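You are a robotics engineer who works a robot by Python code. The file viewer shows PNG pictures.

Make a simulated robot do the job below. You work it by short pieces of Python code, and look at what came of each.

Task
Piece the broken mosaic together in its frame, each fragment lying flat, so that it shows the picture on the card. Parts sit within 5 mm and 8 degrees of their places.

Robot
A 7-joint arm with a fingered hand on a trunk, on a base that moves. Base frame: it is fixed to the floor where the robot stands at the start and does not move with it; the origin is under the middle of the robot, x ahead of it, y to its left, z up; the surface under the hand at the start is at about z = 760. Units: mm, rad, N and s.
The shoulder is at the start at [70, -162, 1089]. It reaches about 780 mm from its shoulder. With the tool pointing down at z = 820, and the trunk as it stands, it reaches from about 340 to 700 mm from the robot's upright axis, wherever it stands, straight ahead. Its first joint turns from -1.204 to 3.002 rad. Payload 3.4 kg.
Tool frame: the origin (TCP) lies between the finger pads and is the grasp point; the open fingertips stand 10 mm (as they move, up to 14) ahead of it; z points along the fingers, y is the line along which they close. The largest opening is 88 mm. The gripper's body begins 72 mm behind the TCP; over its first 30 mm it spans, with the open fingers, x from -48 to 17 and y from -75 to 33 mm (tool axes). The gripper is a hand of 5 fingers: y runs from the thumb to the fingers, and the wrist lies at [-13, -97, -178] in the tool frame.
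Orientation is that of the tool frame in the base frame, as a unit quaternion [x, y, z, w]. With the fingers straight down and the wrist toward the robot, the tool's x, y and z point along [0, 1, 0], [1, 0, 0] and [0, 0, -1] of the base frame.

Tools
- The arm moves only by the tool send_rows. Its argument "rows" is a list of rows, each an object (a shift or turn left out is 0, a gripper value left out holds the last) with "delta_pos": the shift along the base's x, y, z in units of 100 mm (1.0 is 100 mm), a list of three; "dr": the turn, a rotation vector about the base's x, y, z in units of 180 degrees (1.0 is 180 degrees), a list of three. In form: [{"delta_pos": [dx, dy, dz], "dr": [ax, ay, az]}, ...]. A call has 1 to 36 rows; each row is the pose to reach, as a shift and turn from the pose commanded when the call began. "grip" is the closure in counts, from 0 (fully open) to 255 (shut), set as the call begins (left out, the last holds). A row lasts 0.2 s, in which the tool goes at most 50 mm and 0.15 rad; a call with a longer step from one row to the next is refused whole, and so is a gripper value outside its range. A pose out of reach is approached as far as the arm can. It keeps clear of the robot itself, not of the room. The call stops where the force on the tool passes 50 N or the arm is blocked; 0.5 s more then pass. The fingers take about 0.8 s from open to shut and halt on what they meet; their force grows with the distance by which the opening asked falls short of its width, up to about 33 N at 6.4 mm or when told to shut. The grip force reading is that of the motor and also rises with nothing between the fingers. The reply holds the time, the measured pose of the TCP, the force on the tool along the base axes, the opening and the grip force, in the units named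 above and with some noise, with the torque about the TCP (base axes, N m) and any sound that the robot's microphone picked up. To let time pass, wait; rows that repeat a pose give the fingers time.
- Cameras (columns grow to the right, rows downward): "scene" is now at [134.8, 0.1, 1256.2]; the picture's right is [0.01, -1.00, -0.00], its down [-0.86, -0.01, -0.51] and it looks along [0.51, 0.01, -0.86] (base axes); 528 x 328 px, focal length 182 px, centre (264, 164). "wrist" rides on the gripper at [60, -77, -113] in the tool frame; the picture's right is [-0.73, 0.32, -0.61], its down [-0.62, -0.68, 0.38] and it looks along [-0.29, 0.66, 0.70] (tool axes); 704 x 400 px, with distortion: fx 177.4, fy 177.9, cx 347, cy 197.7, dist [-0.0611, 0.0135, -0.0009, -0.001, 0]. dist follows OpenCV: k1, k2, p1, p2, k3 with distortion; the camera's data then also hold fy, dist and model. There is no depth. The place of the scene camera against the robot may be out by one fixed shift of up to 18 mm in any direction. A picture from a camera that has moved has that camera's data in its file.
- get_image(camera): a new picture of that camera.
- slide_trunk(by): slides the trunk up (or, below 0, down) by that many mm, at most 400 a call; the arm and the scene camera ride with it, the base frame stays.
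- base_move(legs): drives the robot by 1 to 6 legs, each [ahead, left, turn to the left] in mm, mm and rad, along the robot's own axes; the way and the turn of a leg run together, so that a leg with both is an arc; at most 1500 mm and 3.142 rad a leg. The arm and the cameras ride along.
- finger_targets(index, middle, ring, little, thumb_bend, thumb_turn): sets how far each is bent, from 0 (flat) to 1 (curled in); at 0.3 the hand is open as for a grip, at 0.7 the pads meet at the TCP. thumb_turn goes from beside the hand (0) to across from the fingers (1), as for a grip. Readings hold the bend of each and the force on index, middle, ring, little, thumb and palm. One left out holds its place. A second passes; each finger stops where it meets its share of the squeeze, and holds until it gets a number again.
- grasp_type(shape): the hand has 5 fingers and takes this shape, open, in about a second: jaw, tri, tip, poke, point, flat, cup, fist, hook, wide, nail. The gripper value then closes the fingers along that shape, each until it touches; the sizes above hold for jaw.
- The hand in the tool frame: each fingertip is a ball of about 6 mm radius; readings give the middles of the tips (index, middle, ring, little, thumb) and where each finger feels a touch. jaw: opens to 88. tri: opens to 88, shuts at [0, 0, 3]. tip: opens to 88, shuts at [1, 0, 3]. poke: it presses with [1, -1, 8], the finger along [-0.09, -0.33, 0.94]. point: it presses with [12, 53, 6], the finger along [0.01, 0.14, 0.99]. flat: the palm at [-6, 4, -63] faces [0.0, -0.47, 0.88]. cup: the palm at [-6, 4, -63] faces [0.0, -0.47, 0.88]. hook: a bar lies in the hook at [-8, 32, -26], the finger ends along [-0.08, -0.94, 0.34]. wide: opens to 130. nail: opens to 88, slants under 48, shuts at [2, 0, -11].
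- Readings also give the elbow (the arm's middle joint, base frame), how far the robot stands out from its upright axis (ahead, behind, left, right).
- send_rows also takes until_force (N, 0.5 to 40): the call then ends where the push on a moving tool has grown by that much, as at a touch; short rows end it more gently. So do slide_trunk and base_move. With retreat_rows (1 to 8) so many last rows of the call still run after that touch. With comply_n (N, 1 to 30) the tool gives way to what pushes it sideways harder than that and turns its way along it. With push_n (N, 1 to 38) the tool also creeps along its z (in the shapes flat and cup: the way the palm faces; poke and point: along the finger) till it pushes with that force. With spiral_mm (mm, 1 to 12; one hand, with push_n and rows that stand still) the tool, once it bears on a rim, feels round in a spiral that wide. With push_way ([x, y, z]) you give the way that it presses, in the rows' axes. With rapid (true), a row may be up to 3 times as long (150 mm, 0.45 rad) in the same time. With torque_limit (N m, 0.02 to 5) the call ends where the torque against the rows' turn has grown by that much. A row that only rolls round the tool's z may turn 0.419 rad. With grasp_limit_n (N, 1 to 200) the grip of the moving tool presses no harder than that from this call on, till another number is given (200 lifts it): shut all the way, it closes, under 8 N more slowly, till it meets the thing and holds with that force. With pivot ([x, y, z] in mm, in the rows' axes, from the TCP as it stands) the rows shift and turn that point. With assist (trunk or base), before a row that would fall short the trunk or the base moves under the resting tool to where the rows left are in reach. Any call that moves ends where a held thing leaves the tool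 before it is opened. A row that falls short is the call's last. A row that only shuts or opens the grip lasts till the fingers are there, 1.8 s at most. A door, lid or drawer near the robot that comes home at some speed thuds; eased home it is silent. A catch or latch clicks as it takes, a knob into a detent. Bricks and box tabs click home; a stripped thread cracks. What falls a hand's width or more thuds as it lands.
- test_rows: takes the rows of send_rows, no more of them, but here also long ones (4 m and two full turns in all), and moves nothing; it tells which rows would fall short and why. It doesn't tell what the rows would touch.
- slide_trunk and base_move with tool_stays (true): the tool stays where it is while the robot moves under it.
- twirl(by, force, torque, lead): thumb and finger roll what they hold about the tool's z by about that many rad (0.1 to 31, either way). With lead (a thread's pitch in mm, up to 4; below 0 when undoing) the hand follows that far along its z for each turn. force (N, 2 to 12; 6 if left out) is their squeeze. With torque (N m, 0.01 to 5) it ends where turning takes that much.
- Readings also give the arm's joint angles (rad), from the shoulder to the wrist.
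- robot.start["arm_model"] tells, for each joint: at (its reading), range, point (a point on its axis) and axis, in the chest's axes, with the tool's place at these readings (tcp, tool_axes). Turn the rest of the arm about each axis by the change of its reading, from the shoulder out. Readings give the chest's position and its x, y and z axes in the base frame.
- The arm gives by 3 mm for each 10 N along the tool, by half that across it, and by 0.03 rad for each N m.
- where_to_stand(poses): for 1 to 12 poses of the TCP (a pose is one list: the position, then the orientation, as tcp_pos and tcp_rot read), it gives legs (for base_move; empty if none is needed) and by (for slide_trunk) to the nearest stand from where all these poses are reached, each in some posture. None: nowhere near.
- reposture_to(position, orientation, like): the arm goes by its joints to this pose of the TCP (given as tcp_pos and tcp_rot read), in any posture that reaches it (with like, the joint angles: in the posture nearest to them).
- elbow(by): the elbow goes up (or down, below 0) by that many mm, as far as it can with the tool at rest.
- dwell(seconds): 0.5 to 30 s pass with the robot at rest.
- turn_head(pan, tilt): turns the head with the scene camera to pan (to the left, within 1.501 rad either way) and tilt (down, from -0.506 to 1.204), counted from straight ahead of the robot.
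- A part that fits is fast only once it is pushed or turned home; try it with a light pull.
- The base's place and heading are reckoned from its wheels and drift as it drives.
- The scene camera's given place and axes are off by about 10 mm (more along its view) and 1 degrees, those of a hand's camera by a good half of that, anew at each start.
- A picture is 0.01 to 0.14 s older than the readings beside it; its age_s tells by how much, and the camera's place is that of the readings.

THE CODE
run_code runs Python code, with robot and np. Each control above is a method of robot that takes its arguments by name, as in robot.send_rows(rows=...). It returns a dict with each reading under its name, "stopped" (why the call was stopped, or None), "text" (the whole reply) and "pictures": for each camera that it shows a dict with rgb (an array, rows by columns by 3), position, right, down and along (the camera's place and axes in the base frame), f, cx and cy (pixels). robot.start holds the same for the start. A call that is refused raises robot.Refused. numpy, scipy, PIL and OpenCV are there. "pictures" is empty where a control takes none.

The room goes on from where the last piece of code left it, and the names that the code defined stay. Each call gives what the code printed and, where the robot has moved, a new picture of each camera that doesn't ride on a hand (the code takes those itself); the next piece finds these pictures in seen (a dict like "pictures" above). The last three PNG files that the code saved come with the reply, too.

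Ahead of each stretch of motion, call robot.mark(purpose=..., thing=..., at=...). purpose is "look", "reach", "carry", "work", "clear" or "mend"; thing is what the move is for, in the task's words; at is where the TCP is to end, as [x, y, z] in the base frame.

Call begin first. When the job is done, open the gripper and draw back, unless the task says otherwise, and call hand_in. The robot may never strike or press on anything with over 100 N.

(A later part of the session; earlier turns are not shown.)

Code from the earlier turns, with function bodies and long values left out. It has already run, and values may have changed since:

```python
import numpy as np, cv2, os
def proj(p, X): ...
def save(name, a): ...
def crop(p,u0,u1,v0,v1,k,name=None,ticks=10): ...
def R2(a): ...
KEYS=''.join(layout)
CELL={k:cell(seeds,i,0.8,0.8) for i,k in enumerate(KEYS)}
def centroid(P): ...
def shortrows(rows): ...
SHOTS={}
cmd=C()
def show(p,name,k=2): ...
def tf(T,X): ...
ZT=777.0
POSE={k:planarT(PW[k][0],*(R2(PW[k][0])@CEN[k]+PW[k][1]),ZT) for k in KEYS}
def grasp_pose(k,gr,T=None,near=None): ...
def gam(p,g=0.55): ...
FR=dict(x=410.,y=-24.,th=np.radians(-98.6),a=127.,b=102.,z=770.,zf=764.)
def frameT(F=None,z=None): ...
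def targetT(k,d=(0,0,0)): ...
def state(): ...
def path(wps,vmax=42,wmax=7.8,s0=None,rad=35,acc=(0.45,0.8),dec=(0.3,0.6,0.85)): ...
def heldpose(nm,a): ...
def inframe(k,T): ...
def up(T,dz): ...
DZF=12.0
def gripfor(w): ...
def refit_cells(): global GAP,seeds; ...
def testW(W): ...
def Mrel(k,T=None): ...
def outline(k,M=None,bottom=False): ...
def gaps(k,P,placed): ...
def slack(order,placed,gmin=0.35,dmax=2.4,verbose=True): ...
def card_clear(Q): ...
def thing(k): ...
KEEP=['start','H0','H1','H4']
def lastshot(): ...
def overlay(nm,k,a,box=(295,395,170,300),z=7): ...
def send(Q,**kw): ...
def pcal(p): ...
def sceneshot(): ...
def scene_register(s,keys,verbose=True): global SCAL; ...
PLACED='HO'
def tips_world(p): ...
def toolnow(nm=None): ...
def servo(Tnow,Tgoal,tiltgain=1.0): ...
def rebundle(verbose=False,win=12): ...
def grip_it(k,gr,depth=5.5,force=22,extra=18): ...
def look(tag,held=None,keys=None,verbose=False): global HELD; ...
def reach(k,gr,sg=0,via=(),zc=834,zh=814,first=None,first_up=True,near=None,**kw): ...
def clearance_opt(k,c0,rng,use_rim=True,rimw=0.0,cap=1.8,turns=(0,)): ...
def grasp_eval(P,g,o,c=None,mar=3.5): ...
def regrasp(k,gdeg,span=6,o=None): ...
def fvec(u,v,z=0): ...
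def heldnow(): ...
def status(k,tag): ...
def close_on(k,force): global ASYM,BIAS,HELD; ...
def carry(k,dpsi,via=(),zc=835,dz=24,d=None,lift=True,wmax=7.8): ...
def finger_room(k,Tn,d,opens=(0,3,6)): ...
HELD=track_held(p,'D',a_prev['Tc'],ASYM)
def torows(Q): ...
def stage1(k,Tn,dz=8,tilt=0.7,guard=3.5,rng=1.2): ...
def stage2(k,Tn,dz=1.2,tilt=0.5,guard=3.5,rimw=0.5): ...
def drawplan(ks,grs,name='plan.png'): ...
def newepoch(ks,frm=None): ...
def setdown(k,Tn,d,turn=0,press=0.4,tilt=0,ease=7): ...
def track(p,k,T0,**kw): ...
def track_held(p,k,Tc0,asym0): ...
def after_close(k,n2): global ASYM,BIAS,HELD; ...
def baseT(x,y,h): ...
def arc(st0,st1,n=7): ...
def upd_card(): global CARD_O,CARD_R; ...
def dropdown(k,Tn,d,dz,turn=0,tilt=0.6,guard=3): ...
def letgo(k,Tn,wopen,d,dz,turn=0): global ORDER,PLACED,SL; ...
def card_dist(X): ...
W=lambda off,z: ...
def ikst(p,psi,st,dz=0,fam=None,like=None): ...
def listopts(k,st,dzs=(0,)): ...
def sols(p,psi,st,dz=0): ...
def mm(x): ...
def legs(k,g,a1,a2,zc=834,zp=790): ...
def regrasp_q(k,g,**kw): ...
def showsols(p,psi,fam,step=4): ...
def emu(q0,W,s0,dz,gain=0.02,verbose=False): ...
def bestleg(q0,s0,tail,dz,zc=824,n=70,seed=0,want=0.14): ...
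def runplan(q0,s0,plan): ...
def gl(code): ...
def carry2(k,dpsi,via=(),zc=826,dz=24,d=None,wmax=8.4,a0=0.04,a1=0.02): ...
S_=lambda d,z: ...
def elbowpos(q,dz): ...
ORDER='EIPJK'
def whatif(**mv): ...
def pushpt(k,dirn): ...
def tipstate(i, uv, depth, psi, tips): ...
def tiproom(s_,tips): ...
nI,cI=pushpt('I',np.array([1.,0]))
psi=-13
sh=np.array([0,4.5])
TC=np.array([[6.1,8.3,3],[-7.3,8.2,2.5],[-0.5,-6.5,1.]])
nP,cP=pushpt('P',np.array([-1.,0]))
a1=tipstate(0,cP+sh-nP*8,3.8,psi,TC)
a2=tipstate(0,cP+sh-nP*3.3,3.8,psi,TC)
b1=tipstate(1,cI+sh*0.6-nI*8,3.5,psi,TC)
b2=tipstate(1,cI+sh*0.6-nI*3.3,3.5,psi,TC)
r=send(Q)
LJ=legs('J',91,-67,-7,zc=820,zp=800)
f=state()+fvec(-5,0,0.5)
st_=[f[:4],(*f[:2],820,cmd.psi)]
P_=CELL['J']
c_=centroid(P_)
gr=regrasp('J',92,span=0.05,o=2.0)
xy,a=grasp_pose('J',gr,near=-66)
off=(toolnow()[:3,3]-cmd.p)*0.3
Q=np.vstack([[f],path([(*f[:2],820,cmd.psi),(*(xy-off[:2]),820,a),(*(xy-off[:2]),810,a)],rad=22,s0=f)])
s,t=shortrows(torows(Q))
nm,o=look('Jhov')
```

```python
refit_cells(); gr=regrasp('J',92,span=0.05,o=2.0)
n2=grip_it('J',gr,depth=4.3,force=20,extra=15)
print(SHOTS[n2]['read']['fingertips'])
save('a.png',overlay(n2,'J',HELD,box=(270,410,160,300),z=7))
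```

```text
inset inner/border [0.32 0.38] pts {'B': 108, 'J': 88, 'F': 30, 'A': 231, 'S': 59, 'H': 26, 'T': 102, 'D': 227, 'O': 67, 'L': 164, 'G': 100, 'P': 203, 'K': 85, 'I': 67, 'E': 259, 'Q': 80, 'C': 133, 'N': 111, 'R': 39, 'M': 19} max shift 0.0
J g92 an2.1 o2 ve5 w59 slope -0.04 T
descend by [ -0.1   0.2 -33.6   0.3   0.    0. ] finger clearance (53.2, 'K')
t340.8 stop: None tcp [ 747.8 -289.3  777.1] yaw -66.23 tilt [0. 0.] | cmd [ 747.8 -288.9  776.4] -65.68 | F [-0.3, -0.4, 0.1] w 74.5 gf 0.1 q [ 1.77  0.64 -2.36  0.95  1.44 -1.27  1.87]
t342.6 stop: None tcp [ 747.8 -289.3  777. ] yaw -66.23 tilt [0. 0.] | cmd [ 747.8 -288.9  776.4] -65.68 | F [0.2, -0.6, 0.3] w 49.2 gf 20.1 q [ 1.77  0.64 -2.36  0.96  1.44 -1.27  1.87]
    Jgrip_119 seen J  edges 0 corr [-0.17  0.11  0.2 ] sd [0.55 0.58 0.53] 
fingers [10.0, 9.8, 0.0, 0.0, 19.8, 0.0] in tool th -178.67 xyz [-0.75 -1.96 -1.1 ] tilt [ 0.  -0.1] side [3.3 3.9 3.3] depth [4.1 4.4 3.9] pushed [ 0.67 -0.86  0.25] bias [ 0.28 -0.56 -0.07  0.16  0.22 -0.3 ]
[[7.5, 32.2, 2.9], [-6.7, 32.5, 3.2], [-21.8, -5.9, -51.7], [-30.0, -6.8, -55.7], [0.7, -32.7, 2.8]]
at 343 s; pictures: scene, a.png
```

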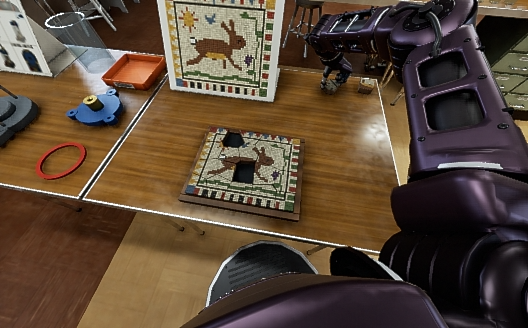

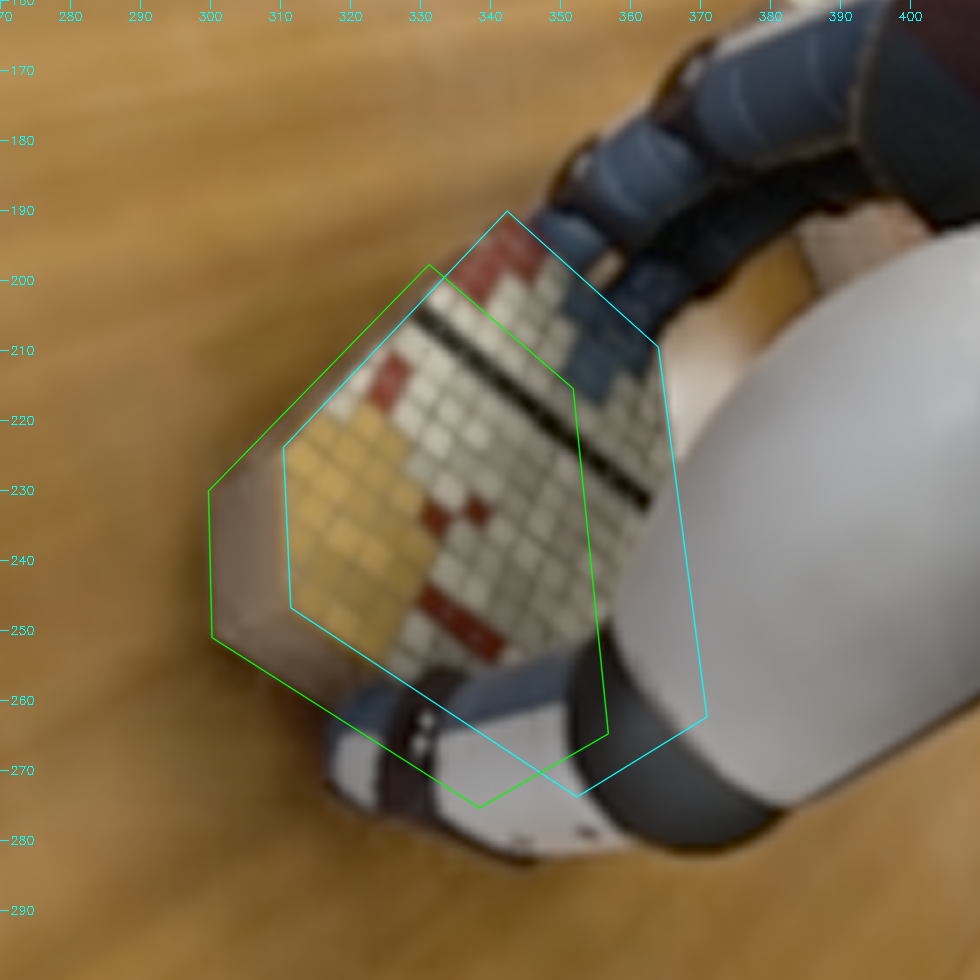

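```python
Tn=carry2('J',60,via=[(600,-140,824,-38)],dz=22.5,zc=824,d=(-0.3,0.0),wmax=7,a0=0.0)
print(SHOTS[lastshot()]['read']['fingertips']); print(clearance_opt('J',np.array([-0.3,0]),1.2,False,0.0,turns=(-0.6,-0.3,0,0.3,0.6)))
save('a.png',overlay(lastshot(),'J',HELD,box=(230,410,140,300),z=5))
```

```text
rows 13 to [487.   24.7 788.3  -6.4   0.    0. ] card clearance 34 every row is in reach (True, '') first rows [[0.0, 0.0, 19.0, 0.0], [-10.0, 10.0, 45.0, 2.0], [-39.0, 40.0, 48.0, 7.0], [-68.0, 69.0, 48.0, 13.0]]
t346.4 stop: None tcp [485.7  24.1 811.1] yaw -6.81 tilt [0.26 0.23] | cmd [487.   24.7 810.8] -6.41 | F [-0.3, -0.2, -0.5] w 48.1 gf 20.2 q [ 2.1   0.22 -2.27  2.13  1.21 -1.27  2.39]
held ncc 0.97 moved [ 0.04 -1.4  -0.49 -0.4   0.02 -0.49] tips side [2.6 4.2 3.1] depth [5.  4.2 4. ]
    Jover_120 seen BASHTDOLGPI  edges 0 corr [ 0.74 -0.57  0.42] sd [0.18 0.18 0.16] 
J d=(-0.18, -0.99) turn -0.17 dz 21.85 tilt [-0.4 -0.2] gaps(bottom) {'H': 0.05, 'F': 1.74, 'D': -0.47, 'T': -0.31, 'B': 2.41, 'rim_t': 2.42} in tool [-0.3 -2.  -0.7]
[[8.4, 31.3, 4.1], [-6.7, 32.5, 3.2], [-21.1, -4.0, -54.6], [-31.2, -4.8, -58.7], [0.1, -32.8, 2.9]]
(array([-0.35,  1.1 ]), 0, np.float64(0.9508060570602924))
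at 346 s; pictures: scene, a.png
```

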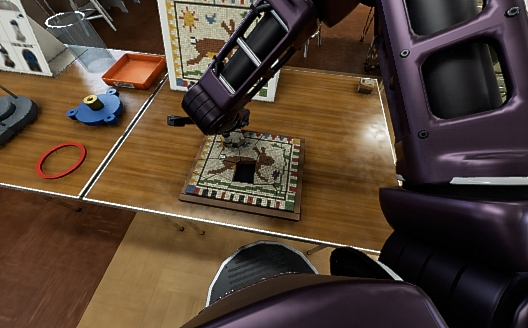

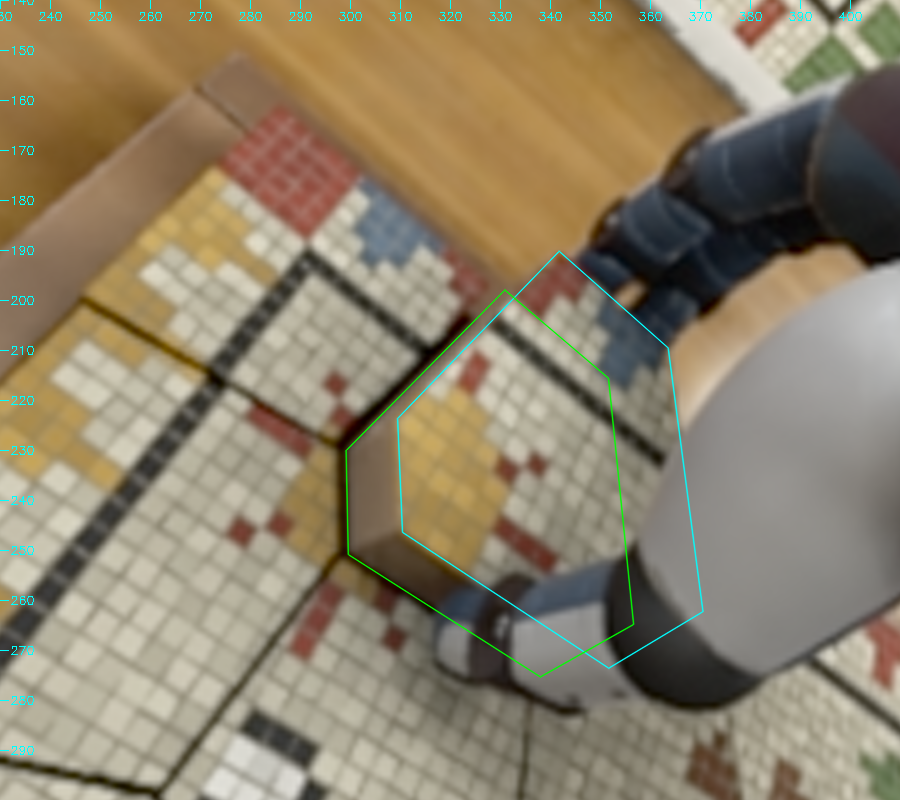

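```python
Tn=dropdown('J',Tn,(-0.35,1.05),12.6,tilt=0.5); print(SHOTS[lastshot()]['read']['fingertips'])
```

```text
t347.7 stop: None tcp [487.5  24.1 802.4] yaw -6.16 tilt [0.09 0.24] | cmd [489.1  24.6 801.6] -6.24 | F [-0.4, -0.5, -1.7] w 48.1 gf 19.7 q [ 2.08  0.23 -2.28  2.12  1.18 -1.26  2.39]
held ncc 0.97 moved [-0.02 -0.1  -0.09 -0.02 -0.05  0.07] tips side [2.6 4.2 3.1] depth [5.1 4.3 4.1]
    Jin_121 seen BASHTDOLGPI  edges 0 corr [ 0.54  0.26 -0.54] sd [0.17 0.18 0.15] 
J d=(0.20, 1.45) turn 0.28 dz 13.24 tilt [-0.5 -0.2] gaps(bottom) {'H': 1.8, 'F': 0.02, 'D': 0.73, 'T': 2.02, 'B': 2.22, 'rim_t': 0.02} in tool [-0.3 -2.  -0.8]
tip bottoms over the tops [0.4 1.2 1.4]
[[8.4, 31.3, 4.1], [-6.7, 32.5, 3.2], [-21.1, -4.0, -54.6], [-31.2, -4.8, -58.7], [0.1, -32.8, 2.9]]
at 348 s; pictures: scene
```

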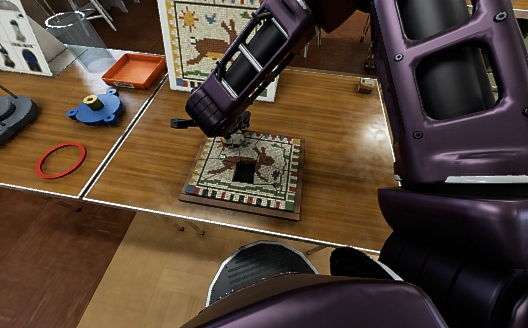

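```python
nm=letgo('J',Tn,gr['w']+6,(-0.4,0.5),12.6,turn=0)
show(SHOTS[nm],'a.png')
```

```text
last shift [-0.9  0.7 -0.6 -0.3  0.  -0. ]
t348.5 stop: None tcp [487.   24.  801.8] yaw -6.73 tilt [0.18 0.31] | cmd [488.2  25.3 800.9] -6.51 | F [0.1, 0.0, 0.9] w 70.2 gf 0.0 q [ 2.08  0.22 -2.28  2.12  1.19 -1.26  2.4 ]
[]
    Jfree_122 seen BJASHTDOLGPI  edges 0 corr [ 0.21  0.24 -0.35] sd [0.16 0.17 0.15] 
J free fit d=(-1.48, 0.49) turn -0.05 dz 0.21 tilt [ 0.  -0.1] | flat d=(-1.39, 0.62) turn -0.05 dz 0.00 tilt [0. 0.] gaps {'H': -0.18, 'F': 2.11, 'D': 1.56, 'T': 1.3, 'B': 0.79, 'rim_t': 0.91}
K(-0.0,-0.0)c1.6 viol 0.00
at 349 s; pictures: scene, a.png
```

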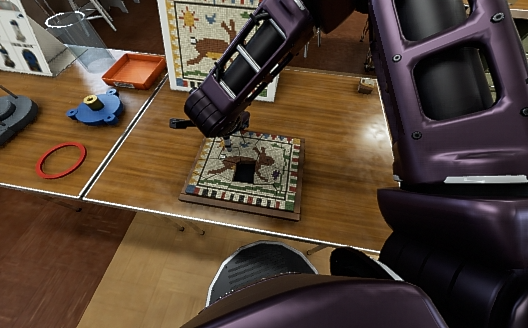

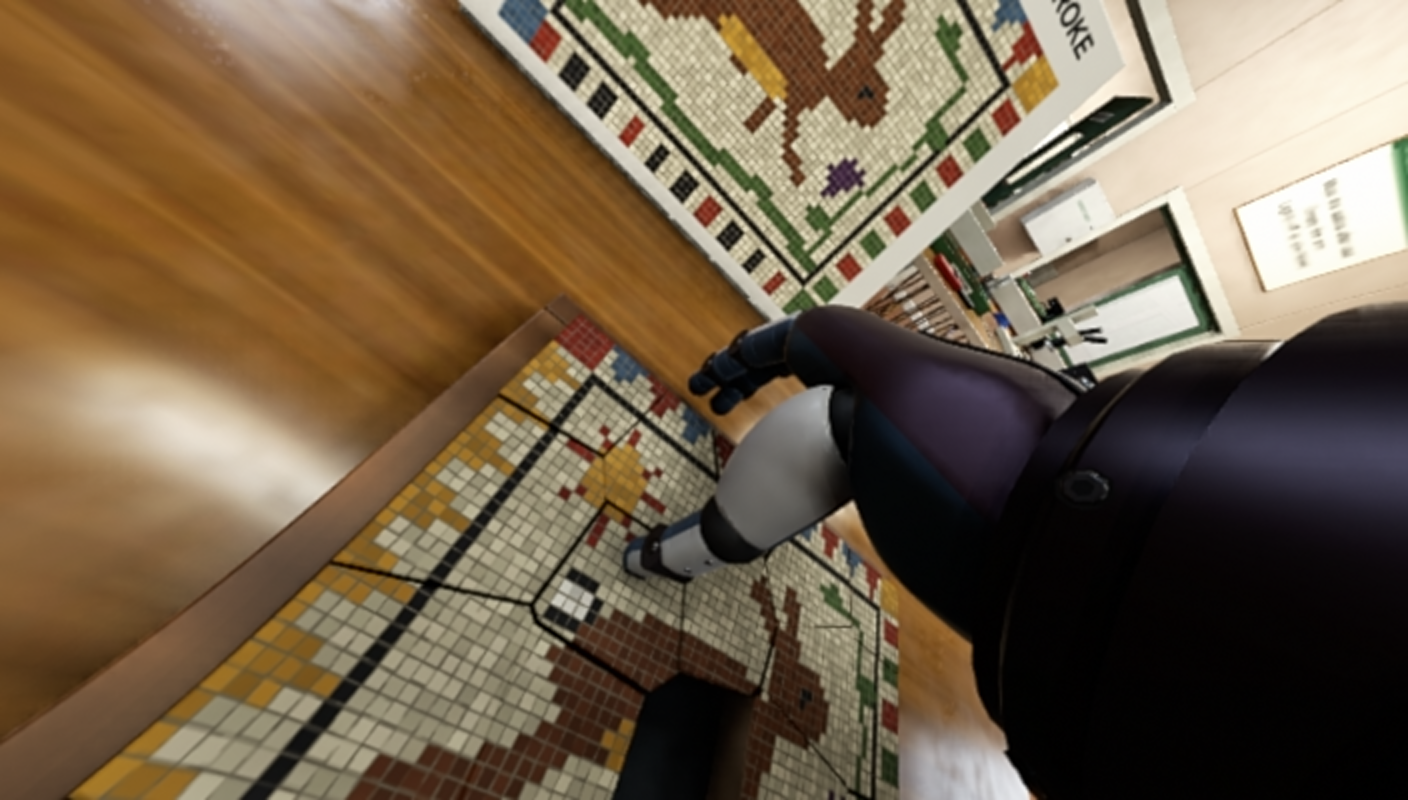

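```python
gr=regrasp('K',273,span=3); LK=legs('K',273,-22,176,zc=822,zp=800)
for v1 in ([],[(590,-130,820,-12)],[(620,-100,820,-11)]):
    ok=testW([(*cmd.p[:2],820,cmd.psi)]+v1+LK[:5]); print(v1,ok)
    if ok[0]: break
assert ok[0]
nm,o=reach('K',gr,near=-22,via=v1,zc=820,zh=810,grip=gripfor(gr['w']+15))
show(SHOTS[nm],'a.png')
```

```text
K g274 an2.1 o0 ve15 w58 slope -0.07 DN
[] (True, '')
rows 15 card clearance 69 every row is in reach
t352.1 stop: None tcp [ 749.1 -413.3  811.1] yaw -21.60 tilt [ 0.32 -0.06] | cmd [ 750.  -412.7  810. ] -21.5 | F [-0.2, -0.3, 0.0] w 73.9 gf 0.1 q [ 1.87  1.13 -2.17  1.11  1.34 -0.85  0.86]
    Khov_123 seen K  edges 0 corr [-0.25 -0.13  0.07] sd [0.27 0.29 0.47]
at 352 s; pictures: scene, a.png
```

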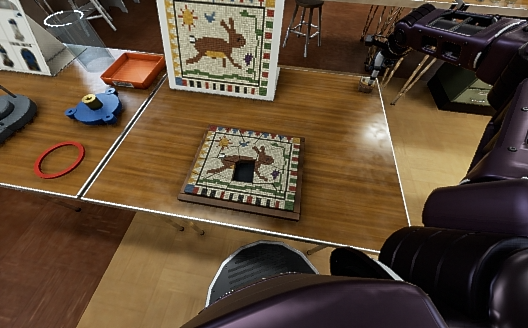

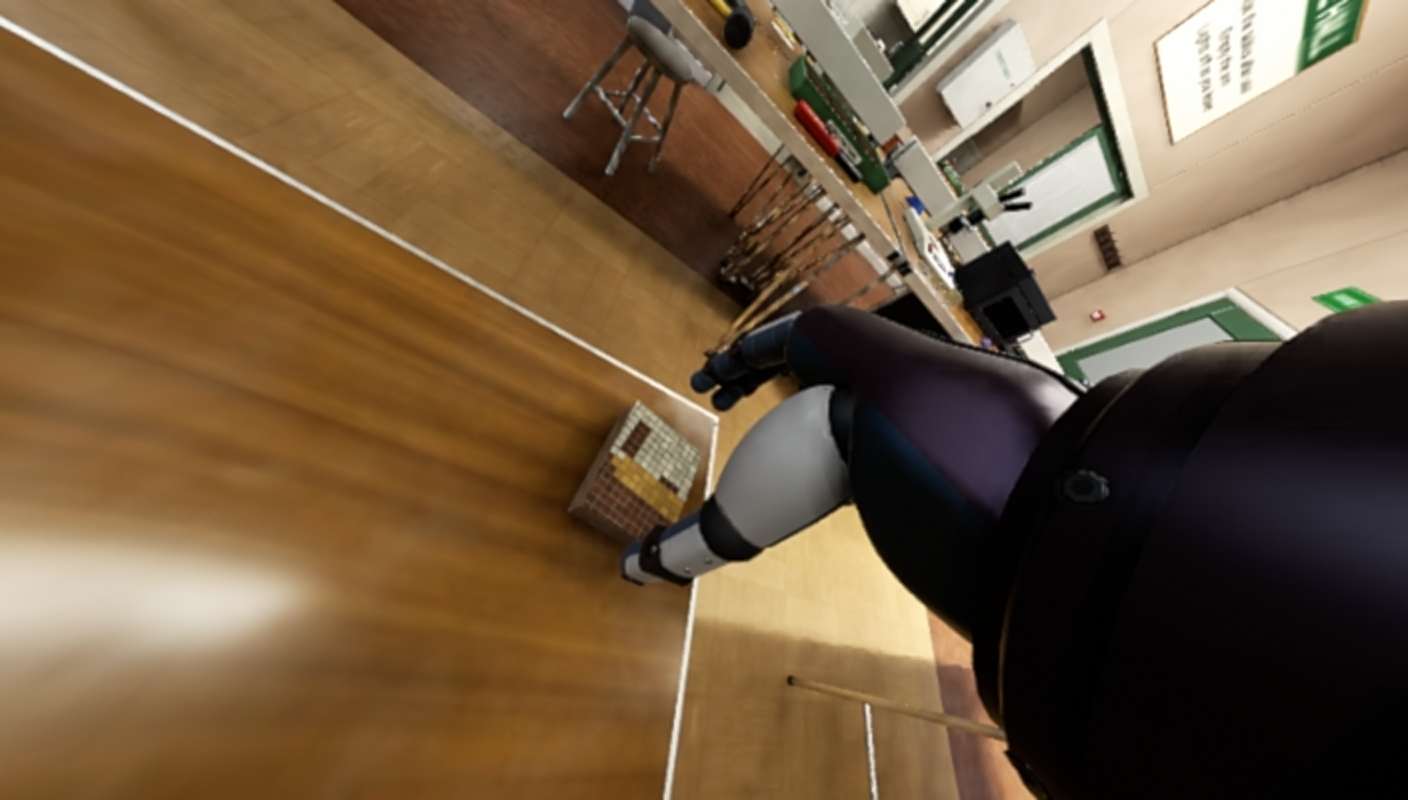

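```python
refit_cells(); gr=regrasp('K',274,span=2)
n2=grip_it('K',gr,depth=4.4,force=20,extra=15)
print(SHOTS[n2]['read']['fingertips'])
save('a.png',overlay(n2,'K',HELD,box=(270,410,160,300),z=7))
```

```text
inset inner/border [0.32 0.38] pts {'B': 108, 'J': 88, 'F': 30, 'A': 231, 'S': 59, 'H': 26, 'T': 102, 'D': 227, 'O': 67, 'L': 164, 'G': 100, 'P': 203, 'K': 110, 'I': 67, 'E': 259, 'Q': 80, 'C': 133, 'N': 111, 'R': 39, 'M': 19} max shift 0.1
K g274 an2.1 o0 ve15 w58 slope -0.07 DN
descend by [  0.5  -0.  -33.5   0.1   0.    0. ] finger clearance (298.4, 'frame')
t353.3 stop: None tcp [ 749.9 -415.3  776.5] yaw -21.60 tilt [ 0.32 -0.06] | cmd [ 750.5 -412.7  776.5] -21.45 | F [-0.1, 0.7, -0.1] w 73.9 gf 0.0 q [ 1.77  1.12 -2.16  1.08  1.33 -0.77  0.9 ]
t355.5 stop: None tcp [ 749.8 -415.5  776.2] yaw -21.60 tilt [ 0.32 -0.06] | cmd [ 750.5 -412.7  776.5] -21.45 | F [0.7, -0.3, -0.1] w 50.1 gf 19.8 q [ 1.77  1.12 -2.16  1.08  1.33 -0.77  0.9 ]
    Kgrip_124 seen K  edges 0 corr [-0.08  0.05  0.1 ] sd [0.54 0.58 0.52] 
fingers [8.9, 9.9, 0.0, 0.0, 18.9, 0.0] in tool th 4.43 xyz [ 1.   -1.18 -1.72] tilt [-0.   0.2] side [3.6 3.8 3. ] depth [3.7 4.8 4.8] pushed [-0.92  0.29  1.25] bias [-0.18  0.28 -0.02 -0.06 -0.1  -0.13]
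[[7.2, 31.0, 2.1], [-6.7, 30.6, 3.2], [-21.6, -5.2, -52.7], [-31.0, -5.5, -56.7], [1.4, -33.3, 3.0]]
at 356 s; pictures: scene, a.png
```

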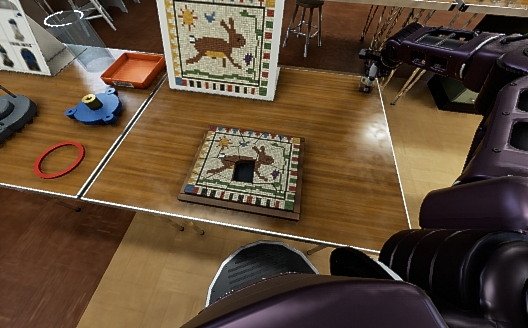

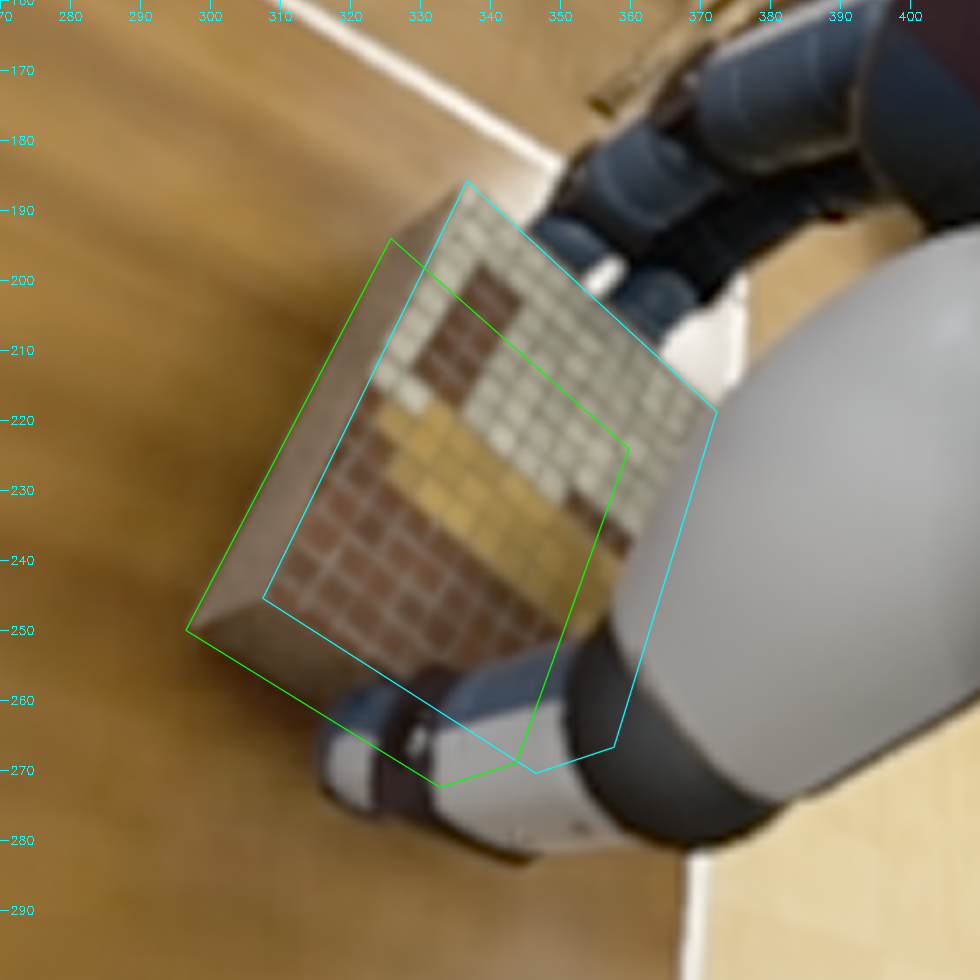

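```python
for via in ([],[(660,-280,826,35)]):
    try: Tn=carry2('K',197,via=via,dz=22.5,zc=826,d=(0,-0.2),wmax=8.0); break
    except RuntimeError as e: print(via,e)
print(SHOTS[lastshot()]['read']['fingertips']); print(inframe('I',POSE['I'])); print(clearance_opt('K',np.array([0,0.]),1.2,False,0.0,turns=(-0.6,-0.3,0,0.3,0.6)))
save('a.png',overlay(lastshot(),'K',HELD,box=(230,410,140,300),z=5))
```

```text
rows 27 to [385.6 -11.2 788.4 176.4   0.    0. ] card clearance 121 every row is in reach (True, '') first rows [[0.0, 0.0, 19.0, 3.0], [-5.0, 5.0, 43.0, 9.0], [-18.0, 20.0, 49.0, 17.0], [-34.0, 37.0, 50.0, 25.0]]
t361.3 stop: None tcp [384.3 -11.5 811.8] yaw 176.03 tilt [-0.25 -0.23] | cmd [385.6 -11.2 810.9] 176.37 | F [0.1, -0.3, 0.2] w 49.4 gf 19.9 q [ 1.76  0.55 -1.9   1.88  2.33 -1.28 -1.62]
held ncc 0.96 moved [ 0.36  6.38  1.51  3.01  0.04 -3.11] tips side [3.7 4.6 2.7] depth [1.3 3.2 1.6]
    Kover_125 seen JFASHTDOLGIERM  edges 0 corr [-0.29 -0.16 -0.26] sd [0.15 0.16 0.12] 
K d=(2.53, -0.76) turn 0.68 dz 20.38 tilt [ 3.3 -0.2] gaps(bottom) {'C': 3.47, 'D': 2.51, 'T': 2.2, 'N': 0.99, 'R': 3.54, 'I': 0.66, 'P': 3.22} in tool [ 4.  -1.   1.3]
[[8.5, 31.0, 3.2], [-8.1, 31.4, 4.1], [-21.4, -4.2, -55.7], [-30.4, -5.0, -58.4], [0.8, -32.8, 2.2]]
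d=(1.96, 0.93) turn -1.16 dz 0.00 tilt [0. 0.]
(array([ 0.95, -0.25]), -0.3, np.float64(1.5719400294432049))
at 361 s; pictures: scene, a.png
```

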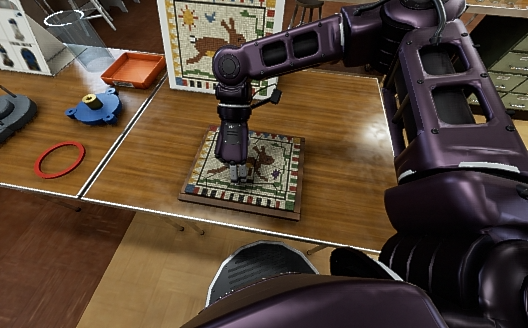

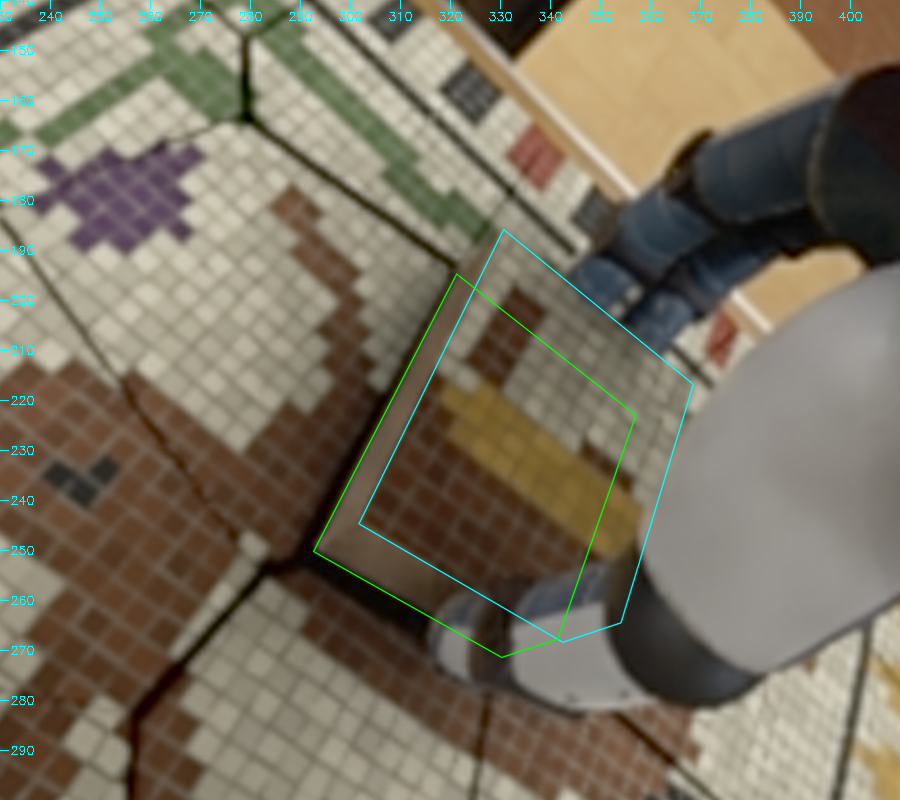

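```python
S_=lambda z,tg=1.0:servo(Tn,up(targetT('K',(0.9,-0.25,-0.2)),z),tg)
g=S_(20.4); print((g-state()).round(1))
Q=np.array([(state()+g)/2,g,S_(18.3),S_(15),S_(11.8)]); s,t=shortrows(torows(Q)); assert not s,t
send(Q,until_force=3); Tn=status('K','in'); X=tips_world(SHOTS[lastshot()]); print((X[:,2]-7.4-(ZT+DZF)).round(1))
save('a.png',overlay(lastshot(),'K',HELD,box=(230,410,140,300),z=5))
```

```text
[ 0.8  1.6 -0.2 -0.9 -3.3  0.7]
t362.7 stop: None tcp [384.7  -9.2 804. ] yaw 175.43 tilt [-1.03 -3.61] | cmd [386.4  -9.6 802.1] 175.5 | F [0.4, -0.1, -1.2] w 49.7 gf 19.7 q [ 1.79  0.49 -1.98  1.84  2.38 -1.27 -1.64]
held ncc 0.96 moved [-0.45  0.19 -1.14  0.14 -0.09 -0.13] tips side [3.6 4.7 3.1] depth [1.3 2.4 2. ]
    Kin_126 seen JFASHTDOLGIERM  edges 0 corr [0.14 0.43 0.64] sd [0.15 0.15 0.12] 
K d=(1.34, -0.31) turn -0.60 dz 12.67 tilt [0.  0.3] gaps(bottom) {'C': 2.67, 'D': 2.28, 'T': 1.93, 'N': 1.28, 'R': 3.39, 'I': 1.4, 'P': 3.49} in tool [ 4.2 -0.9  1.5]
[4.8 3.6 3.9]
at 363 s; pictures: scene, a.png
```

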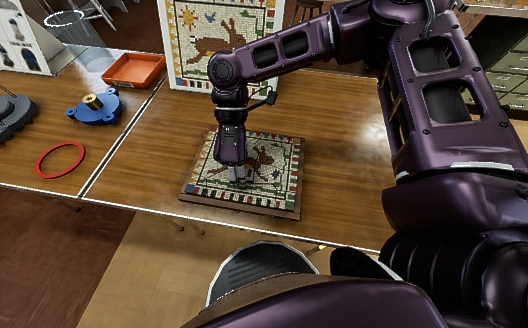

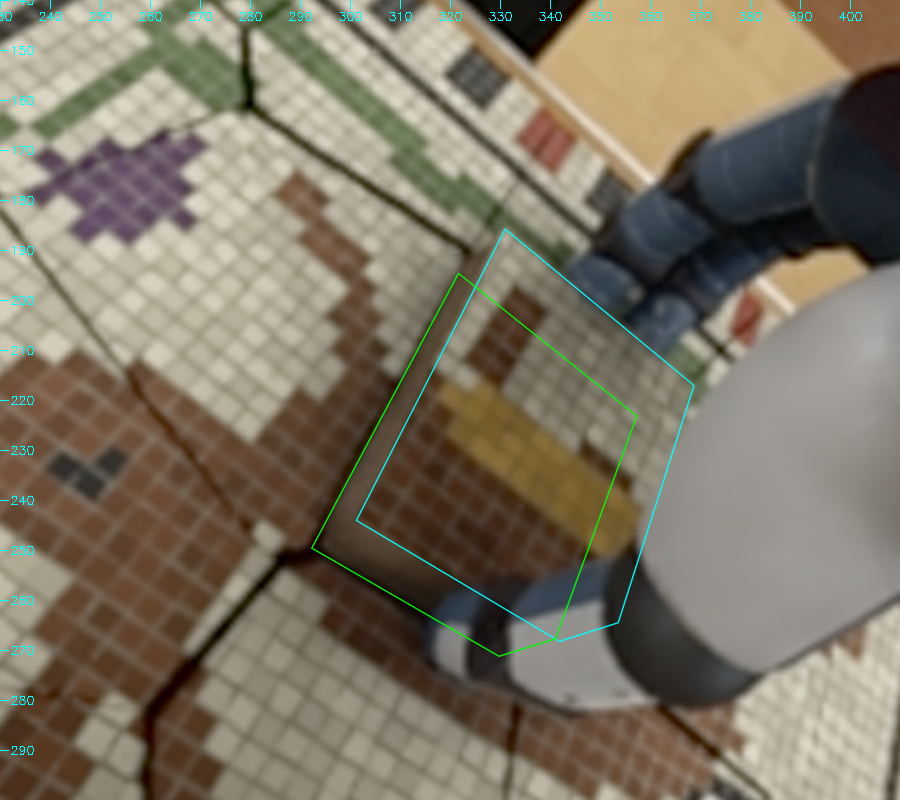

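```python
nm=letgo('K',Tn,gr['w']+7,(0.2,-0.6),10.6,turn=-0.1)
show(SHOTS[nm],'a.png')
```

```text
last shift [-0.2  1.2 -2.1  0.5 -0.  -0. ]
t364.4 stop: None tcp [385.3  -9.4 802.2] yaw 175.84 tilt [-1.18 -3.44] | cmd [386.2  -8.5 800.1] 175.99 | F [-0.2, 1.5, 3.7] w 68.2 gf 0.1 q [ 1.78  0.49 -1.98  1.83  2.37 -1.27 -1.65]
[]
    Kfree_127 seen JFASHTDOLGKIERM rej P(0.22,f0.33) edges 0 corr [ 0.31  0.28 -0.26] sd [0.14 0.15 0.12] DIFFERS ['G [0.1 1.1 0.7 1. ]']
K free fit d=(-0.87, -0.06) turn -2.60 dz 0.01 tilt [-0.5  0.1] | flat d=(-0.86, -0.07) turn -2.66 dz 0.00 tilt [0. 0.] gaps {'C': 2.68, 'D': 1.24, 'T': 0.07, 'N': 0.84, 'R': 5.19, 'I': 3.05, 'P': 0.38}
at 365 s; pictures: scene, a.png
```

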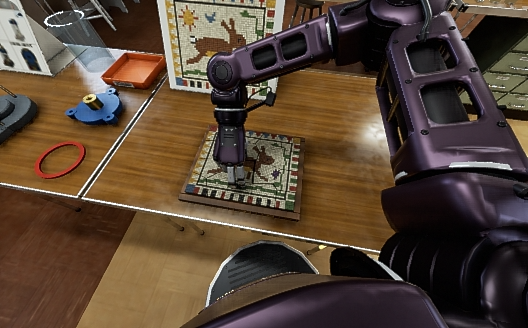

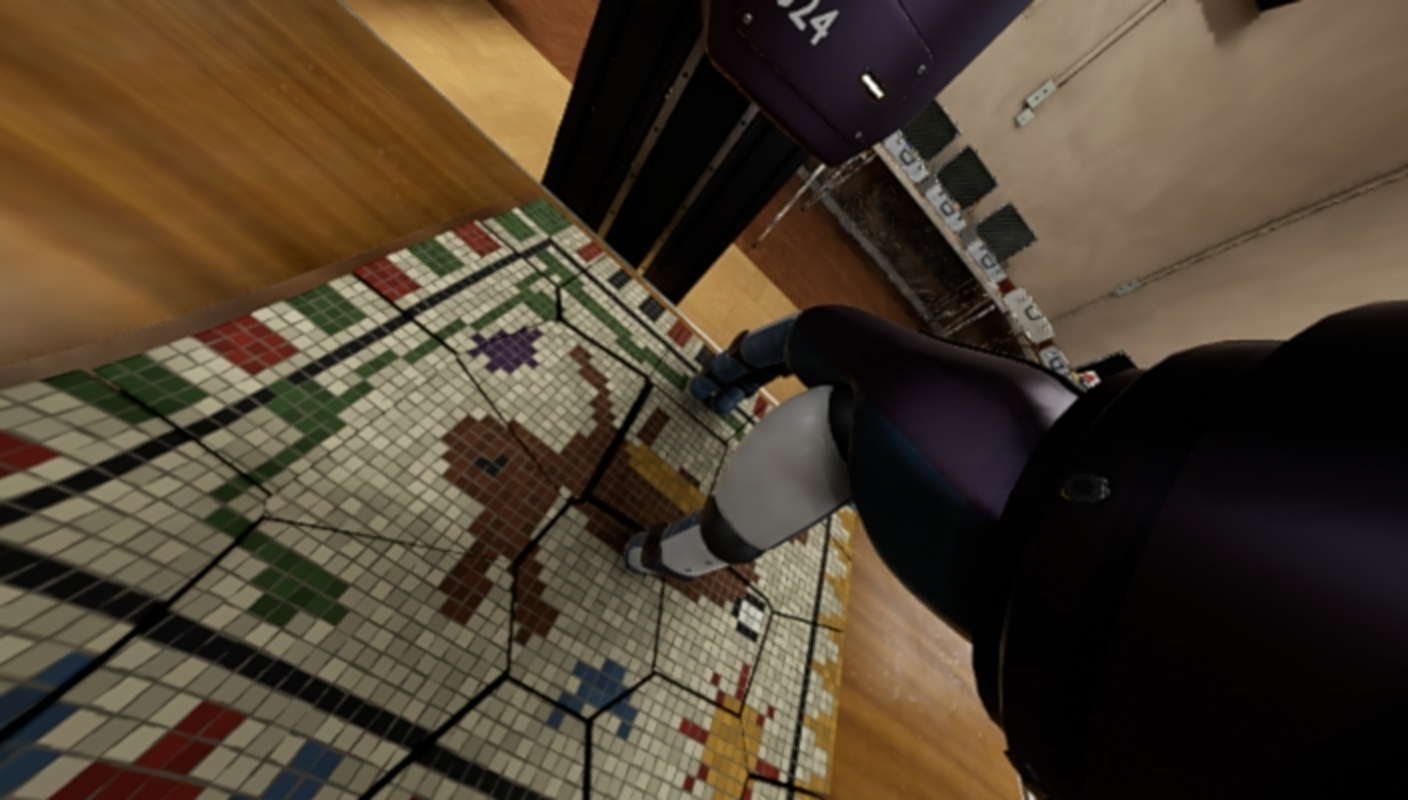

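```python
end=(555,-150,880,110)
Q=path([(*cmd.p[:2],835,cmd.psi-2),end],rad=25); s,t=shortrows(torows(Q)); print(len(Q),t,card_clear(Q),Q[:3,:4].round().tolist()); assert not s and card_clear(Q)>30
robot.mark(purpose='clear',thing='the finished mosaic',at=[float(v) for v in end[:3]])
send(Q[:2]); r=send(Q[2:],grip=0)
newepoch(KEYS); nm,o=look('final'); 
for k in KEYS:
    if k in o: print(k,'flat',inframe(k,POSE[k])[:28],'| free',inframe(k,heldpose(nm,o[k])),'ncc %.2f f%.2f'%(o[k]['ncc'],o[k]['frac']))
    else: print(k,'not seen')
show(SHOTS[nm],'a.png')
```

```text
11 every row is in reach 143.69478117945187 [[386.0, -8.0, 819.0, 175.0], [398.0, -19.0, 838.0, 169.0], [419.0, -36.0, 844.0, 162.0]]
t365.5 stop: None tcp [397.4 -18.7 837.9] yaw 169.38 tilt [-0.1  -0.23] | cmd [398.4 -18.7 837.6] 169.4 | F [0.5, -0.1, -0.2] w 66.6 gf 0.1 q [ 1.86  0.6  -1.94  1.89  2.42 -1.26 -1.6 ]
t367.6 stop: None tcp [ 554.9 -151.1  881.6] yaw 109.92 tilt [-0.53  0.37] | cmd [ 555. -150.  880.] 110.0 | F [0.3, -0.3, -0.7] w 83.2 gf 0.1 q [ 2.01  1.07 -2.04  1.62  2.39 -1.22 -1.23]
    final_128 seen BJFASTDOLPKIENRM  edges 0 corr [ 0.18 -0.12 -0.21] sd [0.51 0.56 0.48] DIFFERS ['T [ 0.7 -1.6 -0.7 -1.2]', 'O [ 0.1 -1.1 -1.  -1.6]', 'P [ 0.3 -3.2 -2.2 -2.5]', 'N [-0.2 -0.8 -0.9 -0.8]', 'M [-0.2  0.5  1.1  1. ]']
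B flat d=(-1.08, 0.65) turn -0.12 d | free d=(-0.25, 0.87) turn -0.43 dz 0.59 tilt [ 0.9 -0.6] ncc 0.98 f0.81
J flat d=(-0.93, 0.57) turn 0.07 dz | free d=(-0.52, 0.70) turn 0.26 dz 0.36 tilt [-0.1  0.6] ncc 0.98 f0.93
F flat d=(0.30, 1.32) turn -0.08 dz | free d=(1.16, 1.57) turn -0.12 dz 0.77 tilt [-0.1 -0.9] ncc 0.98 f0.93
A flat d=(1.40, 0.39) turn 0.84 dz  | free d=(0.70, 0.05) turn 0.86 dz -0.87 tilt [0.3 0.4] ncc 0.99 f0.97
S flat d=(2.21, -0.03) turn -0.21 d | free d=(2.27, 0.01) turn -0.35 dz 0.11 tilt [ 0.5 -0.4] ncc 0.99 f0.98
H not seen
T flat d=(0.37, -0.03) turn 0.07 dz | free d=(-1.22, -0.78) turn 0.45 dz -1.16 tilt [-0.8  0.5] ncc 0.98 f0.92
D flat d=(0.72, 1.08) turn 0.33 dz  | free d=(1.58, 1.55) turn 0.50 dz 0.79 tilt [-0.4  0.1] ncc 0.99 f0.95
O flat d=(1.84, 1.04) turn 0.39 dz  | free d=(0.71, 0.07) turn 0.44 dz -1.55 tilt [0.4 0.6] ncc 0.99 f0.97
L flat d=(1.27, 0.10) turn -0.20 dz | free d=(1.64, 0.56) turn -0.20 dz 0.74 tilt [-0.2 -0.1] ncc 0.99 f0.99
G not seen
P flat d=(-0.91, -0.64) turn -0.61  | free d=(-4.13, -2.85) turn -0.44 dz -2.54 tilt [-0.1  0.5] ncc 0.99 f0.91
K flat d=(-0.37, -0.17) turn -2.41  | free d=(-0.50, -0.30) turn -2.04 dz -0.17 tilt [-0.6  0.3] ncc 0.97 f0.94
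I flat d=(2.66, 1.02) turn -0.90 dz | free d=(3.10, 1.50) turn -0.91 dz 0.56 tilt [0.1 0.1] ncc 0.99 f0.97
E flat d=(1.88, -0.63) turn -0.04 d | free d=(1.70, -0.94) turn -0.03 dz -0.35 tilt [0.2 0.2] ncc 0.99 f0.97
Q not seen
C not seen
N flat d=(0.35, -1.32) turn -0.16 d | free d=(-0.47, -2.19) turn -0.25 dz -0.79 tilt [ 0.1 -0.3] ncc 0.98 f0.94
R flat d=(0.14, -1.54) turn -0.19 d | free d=(0.51, -1.00) turn -0.22 dz 0.48 tilt [ 0.1 -0. ] ncc 0.98 f0.97
M flat d=(0.33, -1.54) turn -0.12 d | free d=(0.84, -0.39) turn -0.26 dz 0.99 tilt [ 0.1 -0.7] ncc 0.99 f0.97
at 368 s; pictures: scene, a.png
```

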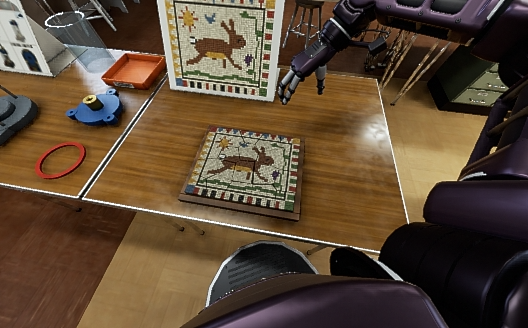

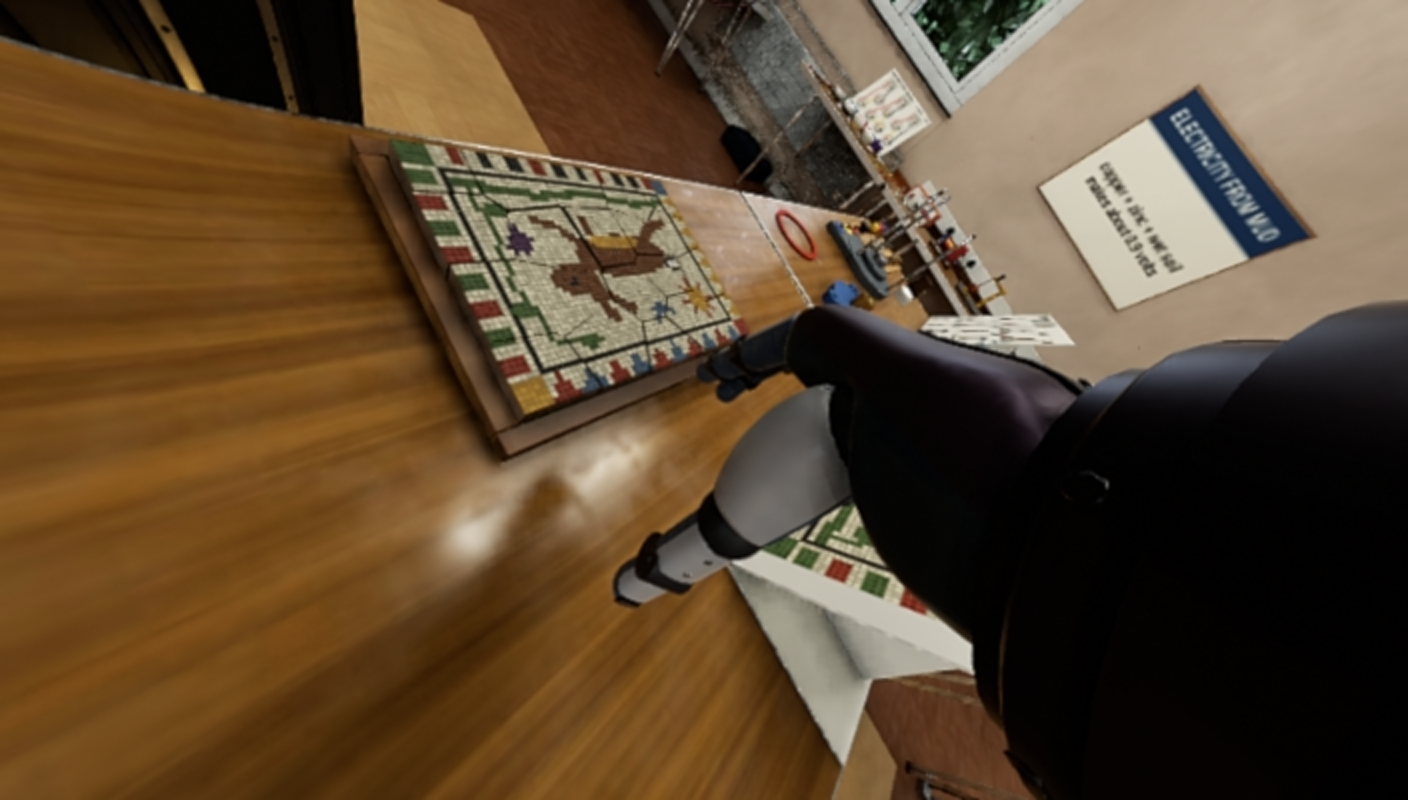

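```python
SS=sceneshot()
res=scene_register(SS,KEYS)
def flatview(p,s=3,T=None):
    T=frameT(z=ZT+DZF) if T is None else T; U,V=np.meshgrid(np.arange(-145,145,1/s),np.arange(120,-120,-1/s)); uv=proj(pcal(p),tf(T,np.c_[U.ravel(),V.ravel(),np.zeros(U.size)]))
    return cv2.remap(p['rgb'],uv[:,0].reshape(U.shape).astype(np.float32),uv[:,1].reshape(U.shape).astype(np.float32),cv2.INTER_CUBIC)
save('a.png',flatview(SHOTS[nm])); save('b.png',crop(SS,160,320,0,230,5,ticks=0))
```

```text
scene from BJFASHTDOLGPKIEQCNRM [-0.85  2.13  0.99 -8.12 -2.68 -0.33] rms px 0.05
at 368 s; pictures: a.png, b.png
```

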